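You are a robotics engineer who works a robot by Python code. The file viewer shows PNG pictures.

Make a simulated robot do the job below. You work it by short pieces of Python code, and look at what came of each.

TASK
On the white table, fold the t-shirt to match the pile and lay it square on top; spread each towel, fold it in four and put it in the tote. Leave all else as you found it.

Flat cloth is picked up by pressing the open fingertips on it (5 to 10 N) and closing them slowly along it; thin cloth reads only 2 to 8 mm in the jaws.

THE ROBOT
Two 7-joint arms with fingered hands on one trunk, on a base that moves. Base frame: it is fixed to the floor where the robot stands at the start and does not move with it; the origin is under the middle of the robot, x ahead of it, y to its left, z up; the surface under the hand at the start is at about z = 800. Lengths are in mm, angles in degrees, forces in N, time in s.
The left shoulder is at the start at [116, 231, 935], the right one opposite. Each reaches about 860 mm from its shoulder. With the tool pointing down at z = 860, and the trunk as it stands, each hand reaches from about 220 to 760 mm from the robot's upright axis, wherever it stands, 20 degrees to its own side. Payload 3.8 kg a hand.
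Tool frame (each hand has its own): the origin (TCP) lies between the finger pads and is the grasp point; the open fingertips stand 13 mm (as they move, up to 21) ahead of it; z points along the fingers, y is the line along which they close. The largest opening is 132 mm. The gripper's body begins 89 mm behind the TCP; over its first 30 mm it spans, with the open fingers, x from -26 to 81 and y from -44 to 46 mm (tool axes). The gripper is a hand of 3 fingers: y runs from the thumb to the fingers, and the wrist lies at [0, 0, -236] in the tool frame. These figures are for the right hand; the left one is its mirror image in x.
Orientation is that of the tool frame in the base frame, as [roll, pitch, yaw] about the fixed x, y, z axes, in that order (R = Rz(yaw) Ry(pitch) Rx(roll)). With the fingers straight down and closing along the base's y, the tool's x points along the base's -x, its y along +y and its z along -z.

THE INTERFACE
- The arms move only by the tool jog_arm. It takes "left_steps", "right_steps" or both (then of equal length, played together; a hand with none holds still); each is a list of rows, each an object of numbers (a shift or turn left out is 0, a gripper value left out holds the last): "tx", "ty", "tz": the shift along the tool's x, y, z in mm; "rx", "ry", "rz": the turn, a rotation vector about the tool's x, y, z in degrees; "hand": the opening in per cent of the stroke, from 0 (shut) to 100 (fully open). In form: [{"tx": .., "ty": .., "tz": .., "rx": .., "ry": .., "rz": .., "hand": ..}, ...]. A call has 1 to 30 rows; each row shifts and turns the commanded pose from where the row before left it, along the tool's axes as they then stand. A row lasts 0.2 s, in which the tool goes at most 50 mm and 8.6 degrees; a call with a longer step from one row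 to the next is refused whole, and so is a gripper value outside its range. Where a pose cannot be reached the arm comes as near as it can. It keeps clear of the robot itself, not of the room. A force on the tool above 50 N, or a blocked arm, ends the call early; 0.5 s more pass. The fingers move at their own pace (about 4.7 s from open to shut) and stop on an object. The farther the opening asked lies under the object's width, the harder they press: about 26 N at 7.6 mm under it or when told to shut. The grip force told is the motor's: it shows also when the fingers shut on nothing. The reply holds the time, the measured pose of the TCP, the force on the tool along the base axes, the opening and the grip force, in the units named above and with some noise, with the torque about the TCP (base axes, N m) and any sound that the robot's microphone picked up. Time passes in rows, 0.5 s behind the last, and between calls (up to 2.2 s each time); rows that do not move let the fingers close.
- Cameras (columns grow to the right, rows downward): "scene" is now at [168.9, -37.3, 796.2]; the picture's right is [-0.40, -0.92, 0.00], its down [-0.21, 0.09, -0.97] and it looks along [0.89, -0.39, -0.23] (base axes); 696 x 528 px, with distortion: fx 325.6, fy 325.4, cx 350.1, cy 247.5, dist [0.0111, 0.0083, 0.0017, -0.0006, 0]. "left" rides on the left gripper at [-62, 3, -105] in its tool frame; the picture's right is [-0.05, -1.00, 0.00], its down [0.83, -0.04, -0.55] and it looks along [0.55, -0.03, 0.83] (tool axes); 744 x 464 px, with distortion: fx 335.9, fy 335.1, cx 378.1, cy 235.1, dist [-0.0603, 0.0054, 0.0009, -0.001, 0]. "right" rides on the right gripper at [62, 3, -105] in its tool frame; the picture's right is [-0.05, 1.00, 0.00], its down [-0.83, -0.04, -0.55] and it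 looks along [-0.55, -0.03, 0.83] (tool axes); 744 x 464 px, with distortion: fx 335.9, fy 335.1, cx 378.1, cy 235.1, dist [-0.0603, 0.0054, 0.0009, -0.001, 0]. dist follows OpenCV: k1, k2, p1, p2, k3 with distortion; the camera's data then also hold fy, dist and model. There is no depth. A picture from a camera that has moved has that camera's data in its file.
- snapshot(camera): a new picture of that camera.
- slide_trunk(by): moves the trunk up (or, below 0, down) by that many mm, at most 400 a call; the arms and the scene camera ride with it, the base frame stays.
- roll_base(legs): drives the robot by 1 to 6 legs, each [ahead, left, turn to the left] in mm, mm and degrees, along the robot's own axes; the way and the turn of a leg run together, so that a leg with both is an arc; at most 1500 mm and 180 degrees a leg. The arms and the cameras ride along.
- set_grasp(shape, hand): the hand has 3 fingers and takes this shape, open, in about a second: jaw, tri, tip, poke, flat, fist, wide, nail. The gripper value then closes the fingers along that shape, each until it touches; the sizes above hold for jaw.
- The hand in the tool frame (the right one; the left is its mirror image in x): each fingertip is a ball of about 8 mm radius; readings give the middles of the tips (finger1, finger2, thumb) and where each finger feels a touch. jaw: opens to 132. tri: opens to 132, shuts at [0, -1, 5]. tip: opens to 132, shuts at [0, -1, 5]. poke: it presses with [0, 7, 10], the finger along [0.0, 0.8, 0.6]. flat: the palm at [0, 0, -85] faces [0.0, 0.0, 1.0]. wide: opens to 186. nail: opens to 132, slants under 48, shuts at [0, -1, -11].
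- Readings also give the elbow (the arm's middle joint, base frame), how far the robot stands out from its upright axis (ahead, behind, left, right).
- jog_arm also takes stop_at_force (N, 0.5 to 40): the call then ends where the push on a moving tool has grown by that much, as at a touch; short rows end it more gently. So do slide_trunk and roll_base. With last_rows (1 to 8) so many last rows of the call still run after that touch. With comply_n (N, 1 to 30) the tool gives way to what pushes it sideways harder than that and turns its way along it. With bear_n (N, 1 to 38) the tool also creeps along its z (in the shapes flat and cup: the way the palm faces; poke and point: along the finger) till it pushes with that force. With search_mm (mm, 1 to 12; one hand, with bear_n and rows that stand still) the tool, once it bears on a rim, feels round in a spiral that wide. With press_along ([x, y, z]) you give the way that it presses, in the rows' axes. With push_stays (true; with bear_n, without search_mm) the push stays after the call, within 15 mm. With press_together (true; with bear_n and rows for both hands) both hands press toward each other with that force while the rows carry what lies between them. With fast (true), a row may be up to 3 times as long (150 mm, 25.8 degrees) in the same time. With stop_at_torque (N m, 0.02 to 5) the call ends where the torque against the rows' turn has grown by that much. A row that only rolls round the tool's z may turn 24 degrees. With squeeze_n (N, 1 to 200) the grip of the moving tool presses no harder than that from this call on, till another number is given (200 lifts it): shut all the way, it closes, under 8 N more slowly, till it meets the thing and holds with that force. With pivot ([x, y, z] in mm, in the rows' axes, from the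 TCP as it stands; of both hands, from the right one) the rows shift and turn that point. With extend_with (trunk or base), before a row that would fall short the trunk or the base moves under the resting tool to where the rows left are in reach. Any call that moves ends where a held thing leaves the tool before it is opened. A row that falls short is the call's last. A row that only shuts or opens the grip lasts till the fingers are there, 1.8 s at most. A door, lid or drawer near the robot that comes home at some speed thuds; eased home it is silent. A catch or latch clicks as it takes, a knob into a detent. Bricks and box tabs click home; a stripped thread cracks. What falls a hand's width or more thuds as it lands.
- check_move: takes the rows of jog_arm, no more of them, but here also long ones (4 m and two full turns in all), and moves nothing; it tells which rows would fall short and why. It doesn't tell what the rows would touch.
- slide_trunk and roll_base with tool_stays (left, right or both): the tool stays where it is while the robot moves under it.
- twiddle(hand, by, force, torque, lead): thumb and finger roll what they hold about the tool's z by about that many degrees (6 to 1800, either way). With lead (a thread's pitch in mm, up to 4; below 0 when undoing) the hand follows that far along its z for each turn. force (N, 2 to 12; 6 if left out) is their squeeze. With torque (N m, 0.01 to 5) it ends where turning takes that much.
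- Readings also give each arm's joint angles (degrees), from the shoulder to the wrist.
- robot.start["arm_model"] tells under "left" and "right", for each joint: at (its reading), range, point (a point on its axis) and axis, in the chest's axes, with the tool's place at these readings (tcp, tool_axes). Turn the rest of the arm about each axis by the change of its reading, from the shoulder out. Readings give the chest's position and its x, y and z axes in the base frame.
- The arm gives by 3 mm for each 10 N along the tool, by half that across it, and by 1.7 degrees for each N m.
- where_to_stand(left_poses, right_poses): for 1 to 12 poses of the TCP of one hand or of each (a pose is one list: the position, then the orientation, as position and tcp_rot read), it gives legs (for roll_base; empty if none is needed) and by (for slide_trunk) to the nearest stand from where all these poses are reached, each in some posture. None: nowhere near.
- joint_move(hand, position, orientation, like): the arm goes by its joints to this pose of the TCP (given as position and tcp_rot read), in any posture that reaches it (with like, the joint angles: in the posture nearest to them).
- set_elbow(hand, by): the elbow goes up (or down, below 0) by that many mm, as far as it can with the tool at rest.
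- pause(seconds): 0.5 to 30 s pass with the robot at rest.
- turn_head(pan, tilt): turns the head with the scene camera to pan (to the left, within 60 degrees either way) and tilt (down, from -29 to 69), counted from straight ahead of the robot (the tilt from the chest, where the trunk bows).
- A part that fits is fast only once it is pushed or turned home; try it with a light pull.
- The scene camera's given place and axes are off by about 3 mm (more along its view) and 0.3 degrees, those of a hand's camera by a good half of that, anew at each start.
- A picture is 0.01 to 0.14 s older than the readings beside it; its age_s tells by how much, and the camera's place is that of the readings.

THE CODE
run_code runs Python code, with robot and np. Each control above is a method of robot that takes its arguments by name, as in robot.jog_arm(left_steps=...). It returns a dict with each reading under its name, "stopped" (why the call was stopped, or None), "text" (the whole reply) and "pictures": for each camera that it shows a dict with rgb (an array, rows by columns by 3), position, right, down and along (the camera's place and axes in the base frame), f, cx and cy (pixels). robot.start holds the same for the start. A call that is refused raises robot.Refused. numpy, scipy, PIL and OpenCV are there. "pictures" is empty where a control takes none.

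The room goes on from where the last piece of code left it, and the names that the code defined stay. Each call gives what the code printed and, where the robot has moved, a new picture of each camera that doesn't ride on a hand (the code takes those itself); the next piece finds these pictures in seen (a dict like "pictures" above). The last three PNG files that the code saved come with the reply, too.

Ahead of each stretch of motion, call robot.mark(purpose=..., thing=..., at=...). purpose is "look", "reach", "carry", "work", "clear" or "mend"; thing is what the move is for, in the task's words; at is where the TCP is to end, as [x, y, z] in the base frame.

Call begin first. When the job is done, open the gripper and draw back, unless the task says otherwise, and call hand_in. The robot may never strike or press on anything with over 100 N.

Request:
begin()

```text
The code runs in /workdir/runs/start0.
clock: 0.0
left_position: [466.0, 200.4, 961.2]
left_tcp_rot: [-179.8, -0.1, 179.9]
left_ft_force: [0.0, 0.0, 0.0]
left_ft_torque: [0.0, 0.0, 0.0]
left_grip_width: 131.8
left_finger_force: 0.2
left_shape: jaw
left_fingertips: [[-12.0, 74.3, 5.3], [11.9, 74.0, 4.6], [-0.4, -75.0, 4.3]]
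left_joint angles: [159.5, 77.9, -84.4, 101.5, -56.8, 107.5, -28.3]
left_elbow: [313.1, 435.0, 1092.0]
right_position: [487.7, -125.1, 943.3]
right_tcp_rot: [179.7, -0.1, -179.8]
right_ft_force: [0.0, 0.0, 0.0]
right_ft_torque: [0.0, 0.0, 0.0]
right_grip_width: 131.8
right_finger_force: 0.1
right_shape: jaw
right_fingertips: [[11.6, 73.8, 4.8], [-12.1, 74.5, 4.8], [0.1, -75.1, 3.4]]
right_joint angles: [155.8, 65.8, -82.4, 96.4, 121.2, -103.5, -22.8]
right_elbow: [355.0, -380.0, 1094.1]
trunk travel left (down, up): [-215.0, 266.0]
robot x, y, heading: [0.8, 0.1, 0.0]
stands out: [560.0, 300.0, 500.0, 440.0]
chest position: [71.2, -0.1, 921.6]
chest axes: [[0.7955, 0.0, -0.606], [0.0, 1.0, 0.0], [0.606, 0.0, 0.7955]]
head pan, tilt: [-23.5, 13.3]
at 0 s; pictures: scene
```

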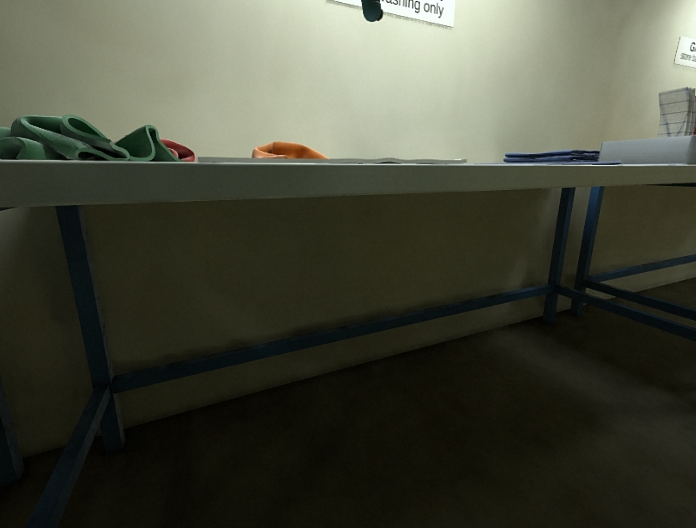

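```python
from PIL import Image
import cv2, json
print({k:(v if k not in('pictures','text') else None) for k,v in robot.start.items()})
def save(p,name):
    Image.fromarray(np.asarray(p['rgb']).astype(np.uint8)).save(name)
P={}
for c in ['left','right']:
    r=robot.snapshot(camera=c)
    p=r['pictures'][c]; P[c]=p
    print({k:v for k,v in p.items() if k!='rgb'})
    save(p,c+'.png')
print(r['text'])
```

```text
{'stopped': None, 'text': None, 'clock': 0.0, 'left_position': [466.0, 200.4, 961.2], 'left_tcp_rot': [-179.8, -0.1, 179.9], 'left_ft_force': [0.0, 0.0, 0.0], 'left_ft_torque': [0.0, 0.0, 0.0], 'left_grip_width': 131.8, 'left_finger_force': 0.2, 'left_shape': 'jaw', 'left_fingertips': [[-12.0, 74.3, 5.3], [11.9, 74.0, 4.6], [-0.4, -75.0, 4.3]], 'left_joint angles': [159.5, 77.9, -84.4, 101.5, -56.8, 107.5, -28.3], 'left_elbow': [313.1, 435.0, 1092.0], 'right_position': [487.7, -125.1, 943.3], 'right_tcp_rot': [179.7, -0.1, -179.8], 'right_ft_force': [0.0, 0.0, 0.0], 'right_ft_torque': [0.0, 0.0, 0.0], 'right_grip_width': 131.8, 'right_finger_force': 0.1, 'right_shape': 'jaw', 'right_fingertips': [[11.6, 73.8, 4.8], [-12.1, 74.5, 4.8], [0.1, -75.1, 3.4]], 'right_joint angles': [155.8, 65.8, -82.4, 96.4, 121.2, -103.5, -22.8], 'right_elbow': [355.0, -380.0, 1094.1], 'trunk travel left (down, up)': [-215.0, 266.0], 'robot x, y, heading': [0.8, 0.1, 0.0], 'stands out': [560.0, 300.0, 500.0, 440.0], 'chest position': [71.2, -0.1, 921.6], 'chest axes': [[0.7955, 0.0, -0.606], [0.0, 1.0, 0.0], [0.606, 0.0, 0.7955]], 'head pan, tilt': [-23.5, 13.3], 'pictures': None, 'arm_model': {'left': {'at': [159.46, 77.9, -84.39, 101.46, -56.78, 107.51, -28.26], 'range': [[-66.0, 170.0], [-23.0, 147.0], [-147.0, 147.0], [2.0, 144.0], [-164.0, 164.0], [-115.0, 115.0], [-172.0, 172.0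]], 'point': [[20.0, 173.9, 0.0], [27.2, 231.2, 37.7], [43.8, 298.7, 105.0], [88.8, 435.1, 281.6], [111.7, 371.1, 354.6], [147.0, 201.2, 458.6], [180.3, 201.0, 414.8]], 'axis': [[0.0, -0.9553, -0.2955], [-0.9364, -0.1037, 0.3352], [-0.1717, -0.6979, -0.6954], [0.9618, 0.034, -0.2715], [-0.1748, 0.8398, -0.514], [0.703, 0.4719, 0.532], [-0.6048, 0.0033, 0.7964]], 'slides': [False, False, False, False, False, False, False], 'tcp': [290.0, 200.4, 270.4], 'tool_axes': [[-0.7964, 0.0017, -0.6048], [0.0033, 1.0, -0.0015], [0.6048, -0.0033, -0.7964]]}, 'right': {'at': [155.77, 65.82, -82.38, 96.4, 121.18, -103.48, -22.76], 'range': [[-66.0, 170.0], [-23.0, 147.0], [-147.0, 147.0], [2.0, 144.0], [-164.0, 164.0], [-115.0, 115.0], [-172.0, 172.0]], 'point': [[20.0, -173.9, 0.0], [28.4, -231.4, 37.3], [54.6, -283.5, 114.4], [121.3, -380.2, 309.4], [144.4, -307.8, 373.9], [175.4, -126.3, 457.8], [208.6, -126.0, 414.0]], 'axis': [[0.0, -0.9553, 0.2955], [0.9119, -0.1213, -0.3921], [0.2712, -0.5389, 0.7975], [-0.9447, 0.0097, 0.3278], [0.153, 0.8971, 0.4144], [0.7373, -0.3829, 0.5566], [0.6042, 0.0053, -0.7968]], 'slides': [False, False, False, False, False, False, False], 'tcp': [318.2, -125.0, 269.5], 'tool_axes': [[-0.7968, -0.0044, -0.6043], [-0.0067, 1.0, 0.0016], [0.6042, 0.0053, -0.7968]]}}}
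{'position': array([ 527.1,  204.5, 1065.3]), 'right': array([ 0.0511, -0.9988,  0.0022]), 'down': array([-0.8306, -0.0414,  0.5553]), 'along': array([-0.5545, -0.0302, -0.8316]), 'f': 335.9, 'cx': 378.1, 'cy': 235.1, 'fy': 335.1, 'dist': array([-0.0603,  0.0054,  0.0009, -0.001 ,  0.    ]), 'model': 'radial', 'age_s': 0.041}
{'position': array([ 425.4, -122.6, 1048.4]), 'right': array([0.0465, 0.9989, 0.0062]), 'down': array([ 0.8312, -0.0421,  0.5544]), 'along': array([ 0.5539, -0.0207, -0.8323]), 'f': 335.9, 'cx': 378.1, 'cy': 235.1, 'fy': 335.1, 'dist': array([-0.0603,  0.0054,  0.0009, -0.001 ,  0.    ]), 'model': 'radial', 'age_s': 0.044}
taken
at 0 s; pictures: left.png, right.png
```

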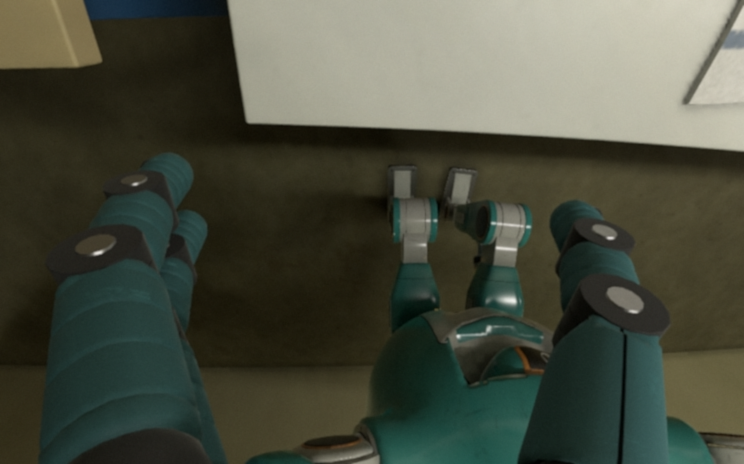

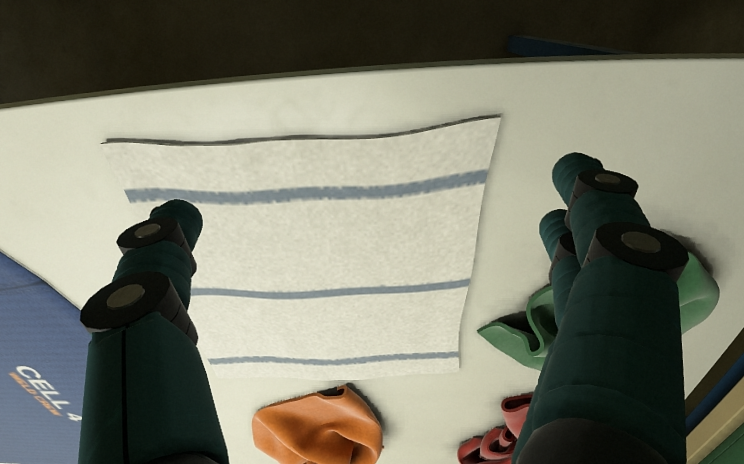

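```python
robot.mark(purpose="look", thing="white table", at=[488,-125,1200])
r=robot.slide_trunk(by=260)
print(r['text'])
r=robot.turn_head(pan=-20,tilt=30)
print(r['text'])
for c in ['left','right']:
    r=robot.snapshot(camera=c)
    p=r['pictures'][c]; P[c]=p
    print({k:v for k,v in p.items() if k!='rgb'})
    save(p,c+'.png')
```

```text
clock: 3.9
left_position: [468.1, 200.7, 1218.2]
left_tcp_rot: [-179.9, -0.3, 179.8]
left_ft_force: [-0.1, -0.1, 0.5]
left_ft_torque: [0.0, 0.01, 0.0]
left_grip_width: 131.8
left_finger_force: 0.0
left_shape: jaw
left_fingertips: [[-12.0, 74.3, 5.3], [11.9, 74.0, 4.6], [-0.4, -75.0, 4.3]]
left_joint angles: [111.3, 60.1, -61.7, 81.7, -71.2, 115.0, -37.5]
left_elbow: [284.1, 395.0, 1320.9]
right_position: [489.9, -125.0, 1200.7]
right_tcp_rot: [179.6, -0.1, -179.7]
right_ft_force: [0.4, -0.5, 0.4]
right_ft_torque: [0.07, 0.06, 0.0]
right_grip_width: 131.8
right_finger_force: 0.1
right_shape: jaw
right_fingertips: [[11.6, 73.8, 4.8], [-12.1, 74.5, 4.8], [0.1, -75.1, 3.4]]
right_joint angles: [109.7, 47.2, -57.7, 75.1, 102.7, -115.0, -33.0]
right_elbow: [319.9, -335.1, 1305.0]
trunk travel left (down, up): [-475.0, 6.0]
robot x, y, heading: [1.0, 0.1, 0.0]
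stands out: [560.0, 280.0, 470.0, 410.0]
chest position: [-10.6, 0.0, 1178.6]
chest axes: [[0.988, 0.0, -0.1543], [0.0, 1.0, 0.0], [0.1543, 0.0, 0.988]]
head pan, tilt: [-23.5, 13.3]
clock: 5.1
left_position: [465.7, 200.0, 1220.4]
left_tcp_rot: [-179.9, -0.1, 179.8]
left_ft_force: [0.1, 0.0, 0.2]
left_ft_torque: [0.0, 0.02, 0.0]
left_grip_width: 131.8
left_finger_force: 0.2
left_shape: jaw
left_fingertips: [[-12.0, 74.3, 5.3], [11.9, 74.0, 4.6], [-0.4, -75.0, 4.3]]
left_joint angles: [111.5, 60.2, -61.7, 81.9, -71.1, 115.0, -37.3]
left_elbow: [283.2, 394.9, 1321.8]
right_position: [487.7, -125.0, 1202.8]
right_tcp_rot: [179.6, -0.2, -179.7]
right_ft_force: [0.1, 0.0, 0.1]
right_ft_torque: [0.0, 0.02, 0.01]
right_grip_width: 131.8
right_finger_force: 0.1
right_shape: jaw
right_fingertips: [[11.6, 73.8, 4.8], [-12.1, 74.5, 4.8], [0.1, -75.1, 3.4]]
right_joint angles: [109.9, 47.1, -57.6, 74.9, 102.8, -115.2, -33.0]
right_elbow: [320.1, -333.8, 1305.9]
trunk travel left (down, up): [-475.0, 6.0]
robot x, y, heading: [0.8, 0.1, 0.0]
stands out: [560.0, 280.0, 470.0, 410.0]
chest position: [-11.9, -0.1, 1178.9]
chest axes: [[0.9882, 0.0, -0.1529], [0.0, 1.0, 0.0], [0.1529, 0.0, 0.9882]]
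head pan, tilt: [-20.0, 30.0]
{'position': array([ 527.3,  204. , 1324.5]), 'right': array([ 4.960e-02, -9.988e-01,  7.000e-04]), 'down': array([-0.8303, -0.0408,  0.5559]), 'along': array([-0.5552, -0.0281, -0.8312]), 'f': 335.9, 'cx': 378.1, 'cy': 235.1, 'fy': 335.1, 'dist': array([-0.0603,  0.0054,  0.0009, -0.001 ,  0.    ]), 'model': 'radial', 'age_s': 0.023}
{'position': array([ 425.7, -122.7, 1307.8]), 'right': array([0.0455, 0.9989, 0.0078]), 'down': array([ 0.8318, -0.0423,  0.5535]), 'along': array([ 0.5531, -0.0187, -0.8329]), 'f': 335.9, 'cx': 378.1, 'cy': 235.1, 'fy': 335.1, 'dist': array([-0.0603,  0.0054,  0.0009, -0.001 ,  0.    ]), 'model': 'radial', 'age_s': 0.027}
at 5 s; pictures: scene, left.png, right.png
```

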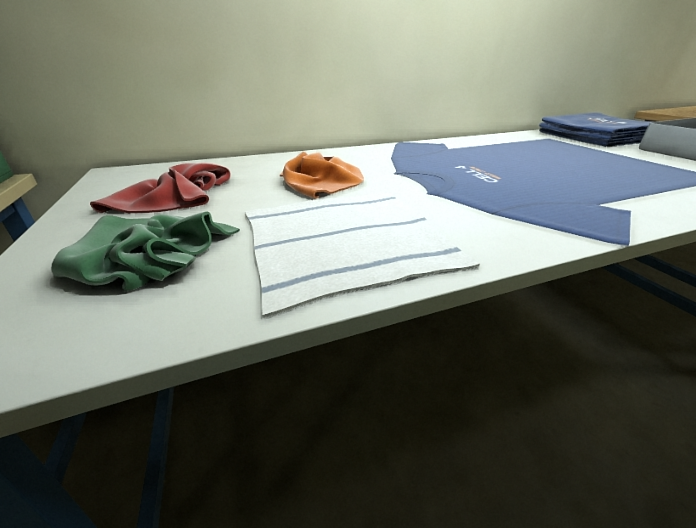

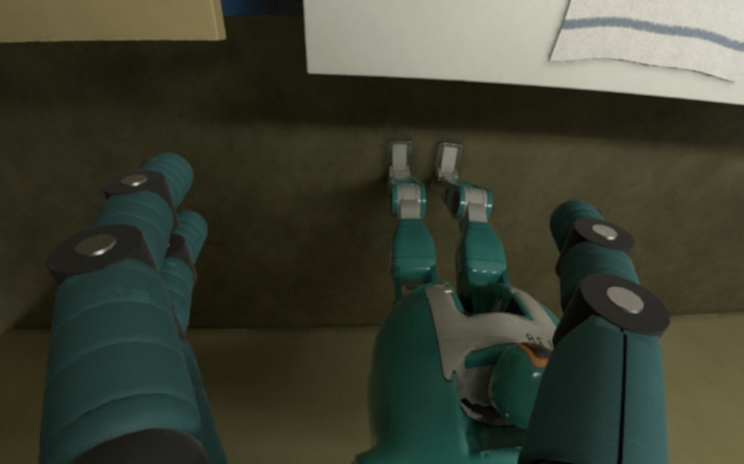

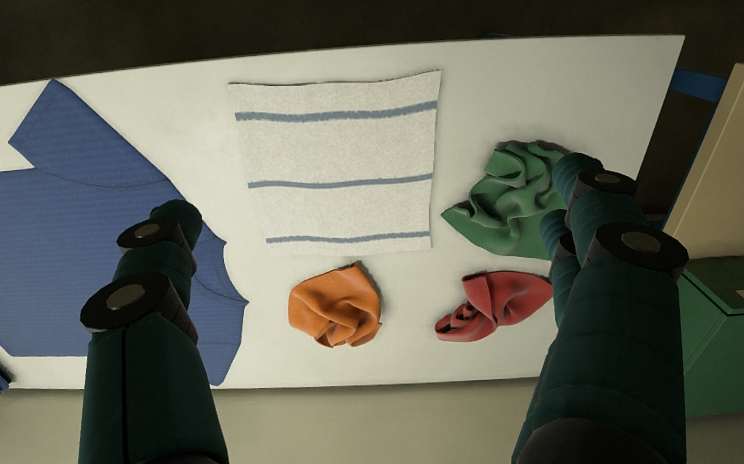

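```python
def cam(p): return {k:v for k,v in p.items() if k!='rgb'}
def Kof(p): return np.array([[p['f'],0,p['cx']],[0,p.get('fy',p['f']),p['cy']],[0,0,1.]])
def Rof(p): return np.array([p['right'],p['down'],p['along']],float)
def proj(p,X):
    X=np.asarray(X,float).reshape(-1,3)
    Xc=(X-np.asarray(p['position']))@Rof(p).T
    x=Xc[:,0]/Xc[:,2]; y=Xc[:,1]/Xc[:,2]
    k1,k2,p1,p2,k3=p['dist']
    r2=x*x+y*y; d=1+k1*r2+k2*r2*r2+k3*r2**3
    xd=x*d+2*p1*x*y+p2*(r2+2*x*x); yd=y*d+p1*(r2+2*y*y)+2*p2*x*y
    uv=np.stack([p['f']*xd+p['cx'],p.get('fy',p['f'])*yd+p['cy']],1)
    uv[(Xc[:,2]<=1)|(r2>3.2)]=-1e4
    return uv
def ray(p,uv):
    uv=np.asarray(uv,float).reshape(-1,1,2)
    n=cv2.undistortPointsIter(uv,Kof(p),np.asarray(p['dist'],float),None,None,(cv2.TERM_CRITERIA_COUNT|cv2.TERM_CRITERIA_EPS,50,1e-9)).reshape(-1,2)
    d=np.c_[n,np.ones(len(n))]@Rof(p)
    return d/np.linalg.norm(d,axis=1,keepdims=True)
def onz(p,uv,z):
    d=ray(p,uv); o=np.asarray(p['position'],float)
    return o+d*((z-o[2])/d[:,2])[:,None]
def tri(*obs):
    A=np.zeros((3,3));b=np.zeros(3)
    for p,uv in obs:
        d=ray(p,uv)[0];M=np.eye(3)-np.outer(d,d);A+=M;b+=M@np.asarray(p['position'],float)
    X=np.linalg.solve(A,b)
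    return X,[float(np.linalg.norm(proj(p,X)[0]-uv)) for p,uv in obs]
def ortho(p,z,x0,x1,y0,y1,s=1.0,grid=100,name=None):
    # picture: up=+x, left=+y
    H=int((x1-x0)*s);W=int((y1-y0)*s)
    xs=x1-(np.arange(H)+.5)/s; ys=y1-(np.arange(W)+.5)/s
    XX,YY=np.meshgrid(xs,ys,indexing='ij')
    uv=proj(p,np.c_[XX.ravel(),YY.ravel(),np.full(XX.size,z)]).astype(np.float32)
    im=cv2.remap(np.asarray(p['rgb']).astype(np.uint8),uv[:,0].reshape(H,W),uv[:,1].reshape(H,W),cv2.INTER_CUBIC)
    if grid:
        ov=im.copy()
        for x in np.arange(np.ceil(x0/grid)*grid,x1,grid):
            r=int((x1-x)*s);cv2.line(ov,(0,r),(W,r),(255,255,0),1)
        for y in np.arange(np.ceil(y0/grid)*grid,y1,grid):
            c=int((y1-y)*s);cv2.line(ov,(c,0),(c,H),(255,255,0),1)
        im=cv2.addWeighted(ov,.35,im,.65,0)
        for x in np.arange(np.ceil(x0/grid)*grid,x1,grid):
            cv2.putText(im,str(int(x)),(2,int((x1-x)*s)-2),0,.4,(255,60,60),1)
        for y in np.arange(np.ceil(y0/grid)*grid,y1,grid):
            cv2.putText(im,str(int(y)),(int((y1-y)*s)+2,12),0,.4,(255,60,60),1)
    if name: Image.fromarray(im).save(name)
    return im
def crop(p,u0,v0,u1,v1,s=4,name='crop.png',gain=1.0):
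    im=np.asarray(p['rgb']).astype(np.uint8)[v0:v1,u0:u1]
    im=cv2.resize(im,None,fx=s,fy=s,interpolation=cv2.INTER_CUBIC)
    im=np.clip(im.astype(float)*gain,0,255).astype(np.uint8)
    if name: Image.fromarray(im).save(name)
    return im
def snap(c):
    return robot.snapshot(camera=c)['pictures'][c]
S0=seen['scene']; print(cam(S0))
R0=P['right'];L0=P['left']
print(tri((S0,(262,317)),(R0,(441,70))))
print(tri((S0,(479,265)),(R0,(229,83))))
print(tri((S0,(245,212)),(R0,(431,249))))
print(tri((S0,(629,245)),(R0,(53,79))))
robot.mark(purpose="look", thing="pile and tote", at=[488,-125,1200])
r=robot.turn_head(pan=-55,tilt=18)
S1=r['pictures']['scene'];print(cam(S1))
```

```text
{'position': array([ 193.1,  -30.9, 1059.7]), 'right': array([-0.342 , -0.9397,  0.    ]), 'down': array([-0.4696,  0.1709, -0.8662]), 'along': array([ 0.8139, -0.2962, -0.4998]), 'f': 325.6, 'cx': 350.1, 'cy': 247.5, 'fy': 325.4, 'dist': array([ 0.0111,  0.0083,  0.0017, -0.0006,  0.    ]), 'model': 'radial', 'age_s': 0.04}
(array([491.04378517, -34.24971198, 806.50276401]), [0.9753303283755902, 0.7796212950718237])
(array([ 490.90403776, -329.36963829,  811.17263232]), [0.8996453609023564, 0.9282565569305139])
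(array([790.96399438, -38.36826334, 811.25738709]), [0.060961760710544995, 0.06521863506143355])
(array([ 463.71664287, -587.13795366,  807.996479  ]), [1.855018082083284, 1.9563050819774583])
Traceback (most recent call last):
  File "code3", line 65, in <module>
    S1=r['pictures']['scene'];print(cam(S1))
       ~~~~~~~~~~~~~^^^^^^^^^
KeyError: 'scene'
at 6 s; pictures: scene
```

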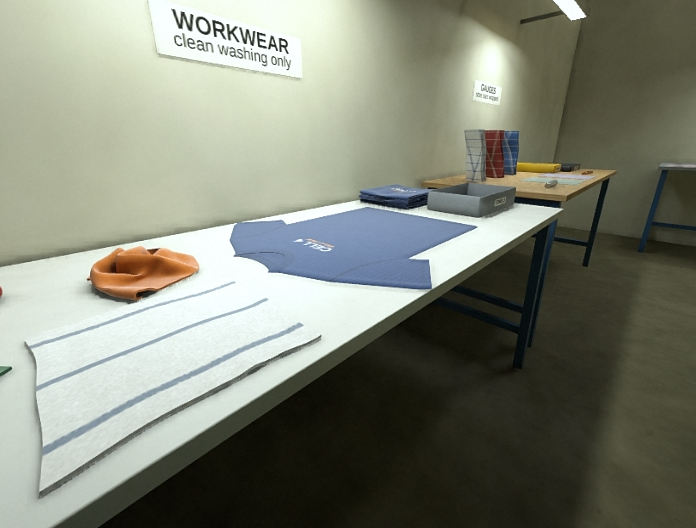

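```python
S1=seen['scene'];print(cam(S1))
ortho(S1,805,350,1250,-1800,300,s=0.6,name='o1.png')
ortho(R0,805,350,1250,-1100,400,s=0.8,name='o2.png')
crop(S1,340,160,580,260,5,'crop.png')
```

```text
{'position': array([ 173.2,  -66.9, 1079.1]), 'right': array([-0.7168, -0.6972,  0.    ]), 'down': array([-0.2144,  0.2204, -0.9515]), 'along': array([ 0.6634, -0.6821, -0.3075]), 'f': 325.6, 'cx': 350.1, 'cy': 247.5, 'fy': 325.4, 'dist': array([ 0.0111,  0.0083,  0.0017, -0.0006,  0.    ]), 'model': 'radial', 'age_s': 0.041}
at 6 s; pictures: o1.png, o2.png, crop.png
```

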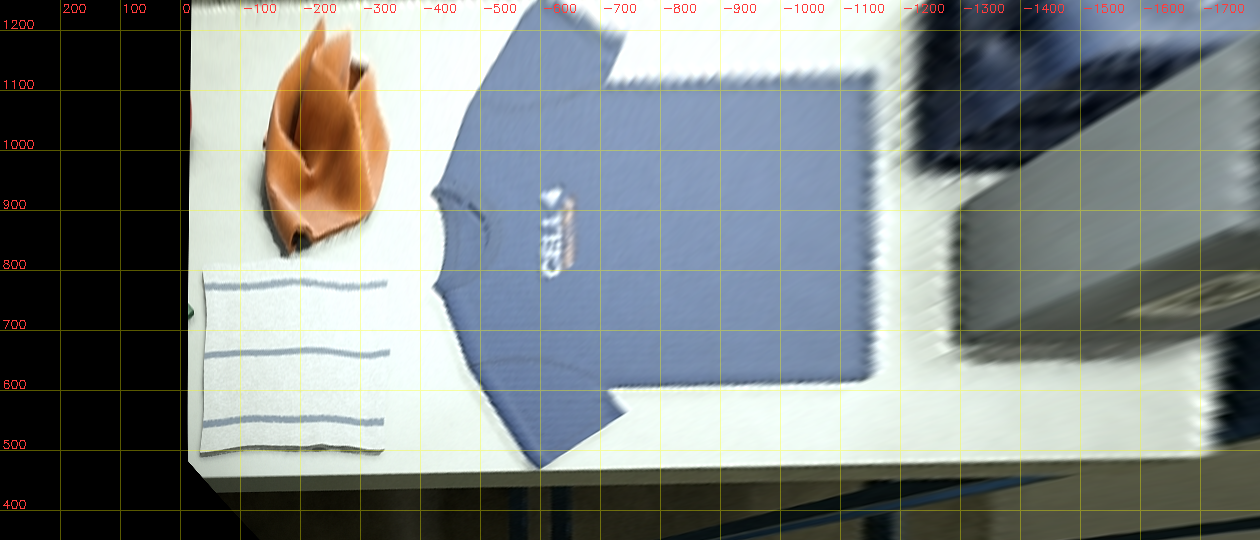

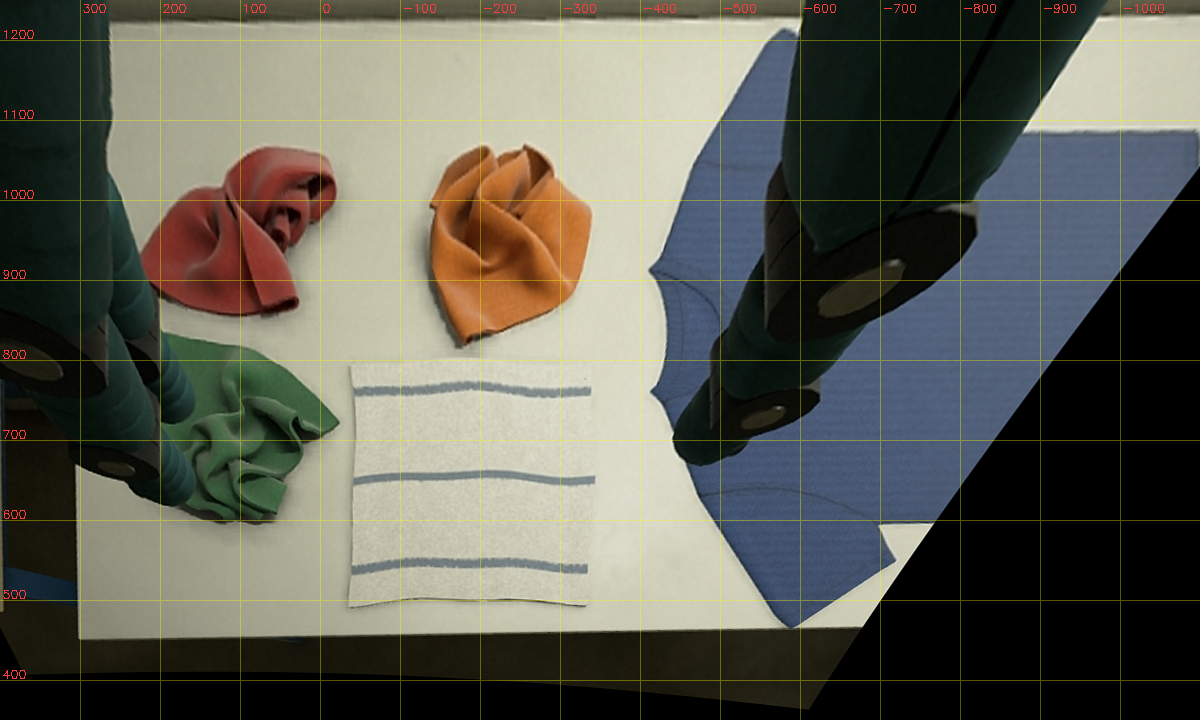

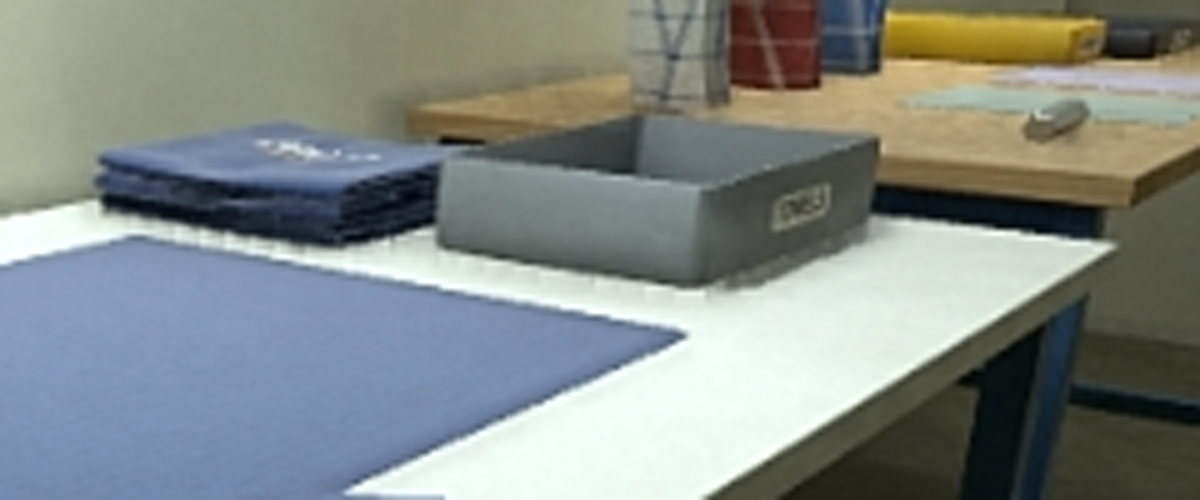

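```python
print(onz(L0,[(400,141),(450,143)],30))
print(onz(L0,[(306,73),(743,104)],805))
print(onz(R0,[(685,35),(0,86),(540,378),(230,388)],805))
for pose in ([1080,-800,815,180,0,180],[1200,-600,815,180,0,180],[1080,-1350,870,180,0,180]):
    print(robot.where_to_stand(right_poses=[pose]))
print(robot.where_to_stand(left_poses=[[1080,-500,815,180,0,180],[600,-500,815,180,0,180]],right_poses=[[1080,-1090,815,180,0,180],[600,-1090,815,180,0,180]]))
import inspect
print([m for m in dir(robot) if not m.startswith('_')])
crop(L0,340,120,600,464,3,'crop.png',1.6);
```

```text
[[ 111.52588437   96.38567764   30.        ]
 [ 114.33778488 -101.49500226   30.        ]]
[[ 453.50148776  302.66924909  805.        ]
 [ 459.50592148 -378.71503629  805.        ]]
[[ 450.69239954  301.60080245  805.        ]
 [ 466.3082411  -677.49465618  805.        ]
 [1230.1675982   268.96682162  805.        ]
 [1226.23264324 -547.60478968  805.        ]]
{'stopped': None, 'text': 'legs: [[375.0, -675.0, 0.0], [0.0, 0.0, 15.0]]\nby: -100.0', 'legs': [[375.0, -675.0, 0.0], [0.0, 0.0, 15.0]], 'by': -100.0, 'pictures': {}}
{'stopped': None, 'text': 'legs: None\nby: None', 'legs': None, 'by': None, 'pictures': {}}
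{'stopped': None, 'text': 'legs: [[375.0, -1200.0, 0.0], [0.0, 0.0, 30.0]]\nby: -100.0', 'legs': [[375.0, -1200.0, 0.0], [0.0, 0.0, 30.0]], 'by': -100.0, 'pictures': {}}
{'stopped': None, 'text': 'legs: None\nby: None', 'legs': None, 'by': None, 'pictures': {}}
['Refused', 'start']
at 6 s; pictures: scene, crop.png
```

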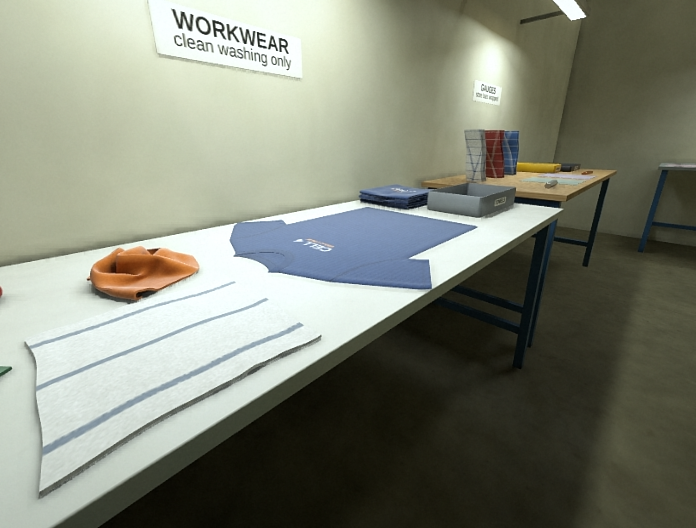

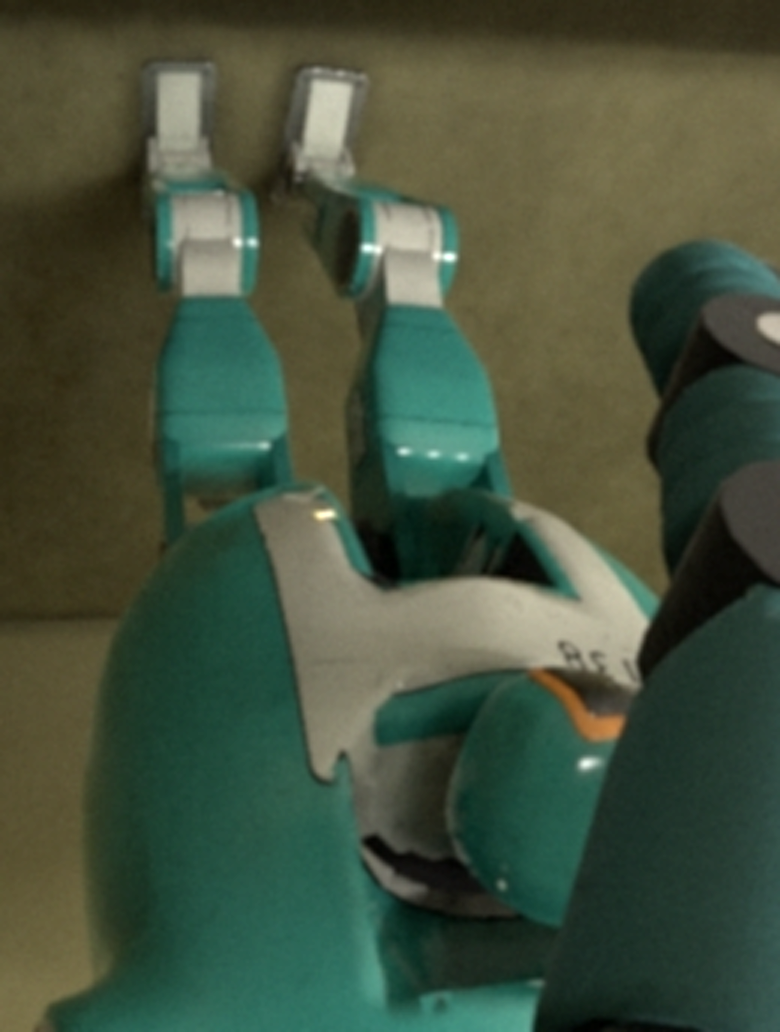

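```python
robot.mark(purpose="look", thing="pile", at=[720,-1145,1203])
r=robot.roll_base(legs=[[230,-1020,0]])
print(r['text'])
r=robot.turn_head(pan=-5,tilt=25)
R1=snap('right');L1=snap('left');S2=snap('scene')
save(R1,'right.png')
print(cam(R1));print(cam(S2))
ortho(R1,805,400,1300,-1750,-350,s=0.9,name='o2.png');
```

```text
clock: 15.6
left_position: [697.9, -810.4, 1220.9]
left_tcp_rot: [-179.9, -0.1, 179.9]
left_ft_force: [0.2, 0.2, 0.0]
left_ft_torque: [-0.03, 0.03, 0.01]
left_grip_width: 131.8
left_finger_force: 0.2
left_shape: jaw
left_fingertips: [[-12.0, 74.3, 5.3], [11.9, 74.0, 4.6], [-0.4, -75.0, 4.3]]
left_joint angles: [111.6, 60.2, -61.6, 81.9, -71.1, 115.1, -37.3]
left_elbow: [515.0, -616.0, 1322.9]
right_position: [720.7, -1135.4, 1203.0]
right_tcp_rot: [179.6, -0.1, -179.6]
right_ft_force: [0.0, 0.2, 0.0]
right_ft_torque: [-0.03, 0.0, 0.01]
right_grip_width: 131.8
right_finger_force: 0.1
right_shape: jaw
right_fingertips: [[11.6, 73.8, 4.8], [-12.1, 74.5, 4.8], [0.1, -75.1, 3.4]]
right_joint angles: [109.9, 47.2, -57.6, 75.0, 102.8, -115.2, -33.0]
right_elbow: [553.1, -1345.9, 1306.0]
trunk travel left (down, up): [-475.0, 6.0]
robot x, y, heading: [232.2, -1010.0, 0.3]
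stands out: [560.0, 280.0, 470.0, 410.0]
chest position: [220.9, -1011.8, 1178.5]
chest axes: [[0.9882, 0.0023, -0.1532], [-0.0024, 1.0, -0.0003], [0.1532, 0.0007, 0.9882]]
head pan, tilt: [-45.8, 17.9]
{'position': array([  658.2, -1134.1,  1308.3]), 'right': array([0.0433, 0.999 , 0.0077]), 'down': array([ 0.8312, -0.0403,  0.5545]), 'along': array([ 0.5543, -0.0176, -0.8321]), 'f': 335.9, 'cx': 378.1, 'cy': 235.1, 'fy': 335.1, 'dist': array([-0.0603,  0.0054,  0.0009, -0.001 ,  0.    ]), 'model': 'radial', 'age_s': 0.046}
{'position': array([  432.4, -1019.8,  1067.5]), 'right': array([-0.0849, -0.9964,  0.    ]), 'down': array([-0.4222,  0.036 , -0.9058]), 'along': array([ 0.9025, -0.0769, -0.4237]), 'f': 325.6, 'cx': 350.1, 'cy': 247.5, 'fy': 325.4, 'dist': array([ 0.0111,  0.0083,  0.0017, -0.0006,  0.    ]), 'model': 'radial', 'age_s': 0.026}
at 17 s; pictures: scene, right.png, o2.png
```

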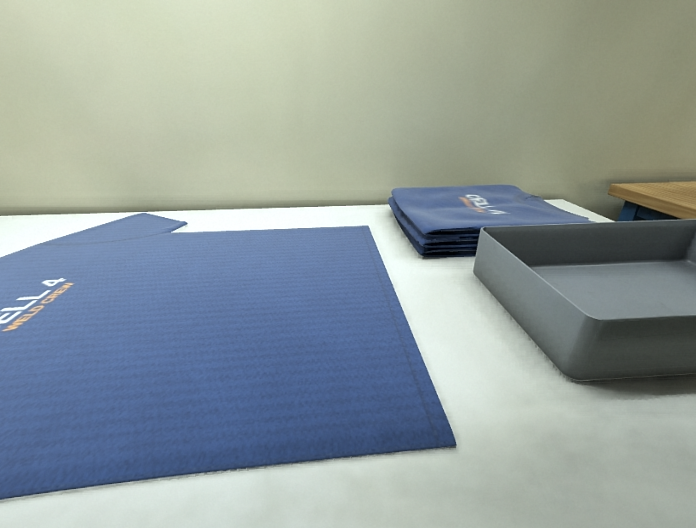

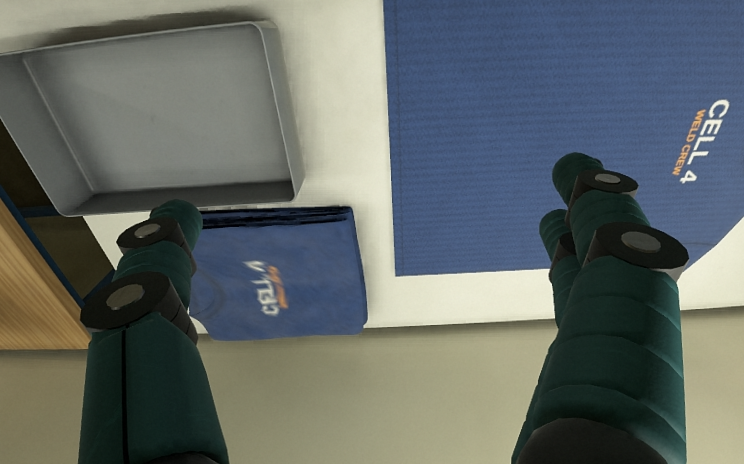

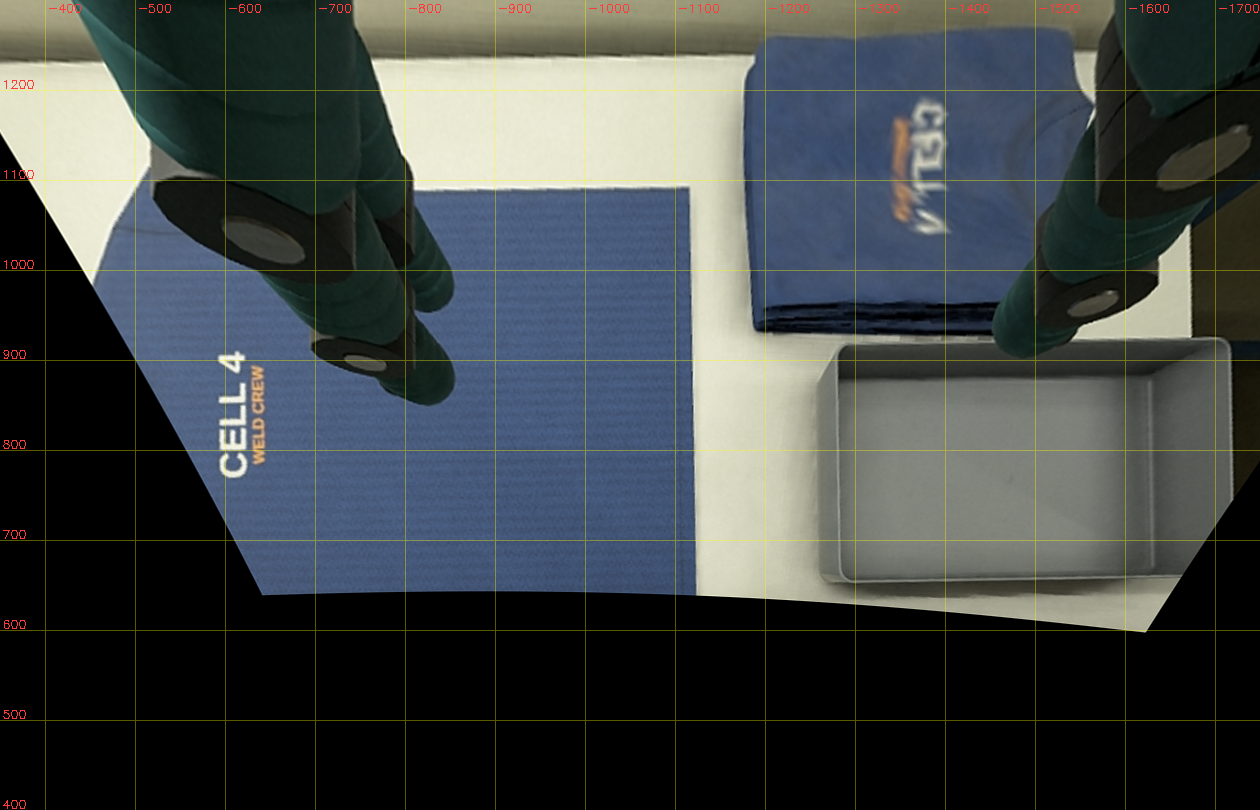

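```python
crop(S2,370,170,630,280,5,'crop.png',1.5)
crop(R1,170,190,390,350,5,'crop2.png',1.5)
crop(S1,215,200,445,300,5,'crop3.png',1.3);
```

```text
at 17 s; pictures: crop.png, crop2.png, crop3.png
```

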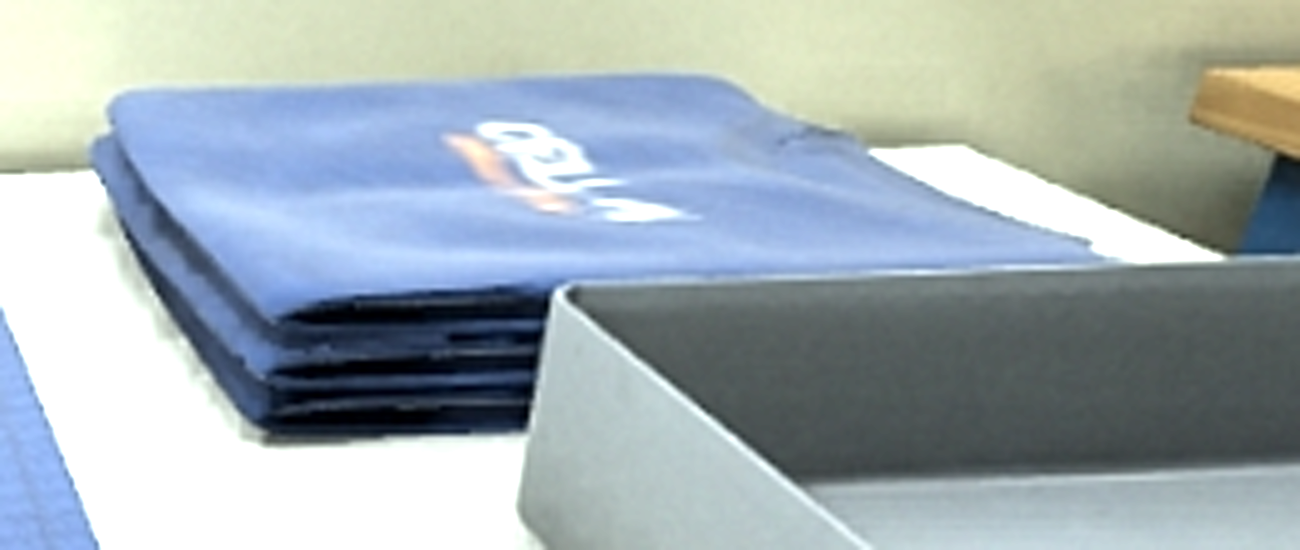

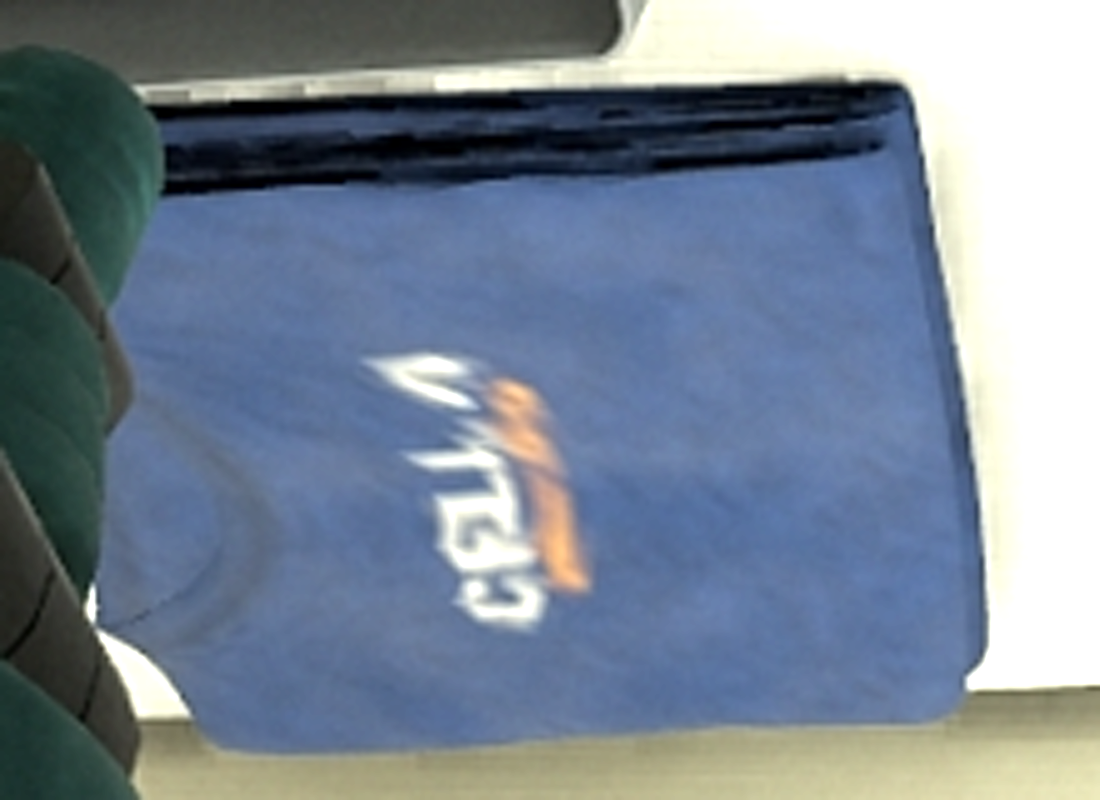

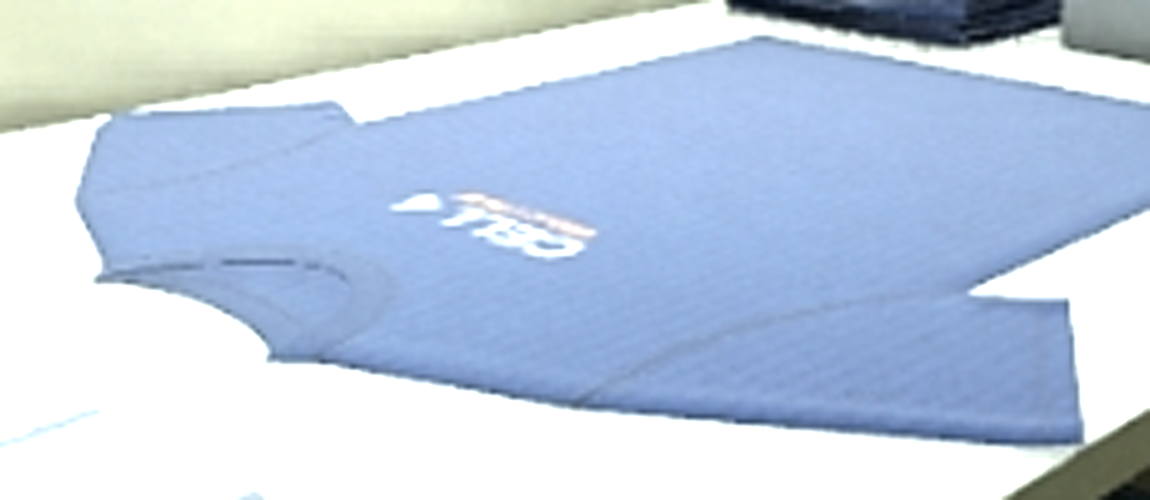

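```python
for n,a,b in [('pile top near-left',(425,234),(351,222)),('pile top far-left',(393,189.6),(362,333)),('pile far right',(513,185),(212,339.6)),('collar far',(540,197),(190,315)),
  ('pile bot near-left',(423,257),(352,207)),('4',(509,213),(243,262.5)),('hem far',(368,226),(395.5,276)),
  ('tote rim far-left',(483,228),(295,198)),('tote rim near-left',(597,321),(254,22))]:
    print(n,tri((S2,a),(R1,b)))
print(onz(S2,[(456,447),(368,226),(187,223),(143,213),(172,232)],806))
print(onz(R0,[(53,79),(9,143),(35,168),(226,241),(249,302),(218,385),(165,177)],806))
ortho(R1,850,850,1300,-1650,-1100,s=2,grid=50,name='o2.png');
ortho(S2,850,850,1300,-1650,-1100,s=2,grid=50,name='o1.png');
```

```text
pile top near-left (array([  932.79612905, -1187.9359431 ,   853.71332082]), [1.5899509092232837, 1.673667790472524])
pile top far-left (array([ 1187.26013582, -1186.49073763,   862.8071028 ]), [0.3981978328906332, 0.4719873220486831])
pile far right (array([ 1193.064745  , -1490.97860319,   865.60107042]), [0.5797842904466657, 0.6586410676987376])
collar far (array([ 1134.61694832, -1524.62676435,   851.12975459]), [0.33968352437602745, 0.3762119728572975])
pile bot near-left (array([  929.13860429, -1187.96590378,   811.53184079]), [1.2504863329456264, 1.2683113398588697])
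4 (array([ 1000.21453197, -1374.76818081,   862.21903673]), [0.1270677127214472, 0.13147317211274542])
hem far (array([ 1087.5253224 , -1114.83848547,   809.97474536]), [0.0748370684014439, 0.09242451620130891])
tote rim far-left (array([  870.48188246, -1257.41535535,   886.47681171]), [0.22982826285890484, 0.23516571699156708])
tote rim near-left (array([  655.43150819, -1266.13830653,   879.90598539]), [1.5190027589784727, 1.0946032574191429])
[[  598.63507375 -1120.95913145   806.        ]
 [ 1097.77144433 -1116.16448544   806.        ]
 [ 1151.13227386  -712.56902451   806.        ]
 [ 1231.2554502   -581.78368704   806.        ]
 [ 1098.67884526  -700.90932822   806.        ]]
[[ 465.32249164 -586.9297074   806.        ]
 [ 550.31831179 -716.77278481  806.        ]
 [ 595.20286642 -696.78249591  806.        ]
 [ 757.67065699 -412.10623107  806.        ]
 [ 912.73497623 -410.11502017  806.        ]
 [1210.24607242 -574.82890569  806.        ]
 [ 626.70002858 -476.75219531  806.        ]]
at 17 s; pictures: o2.png, o1.png
```

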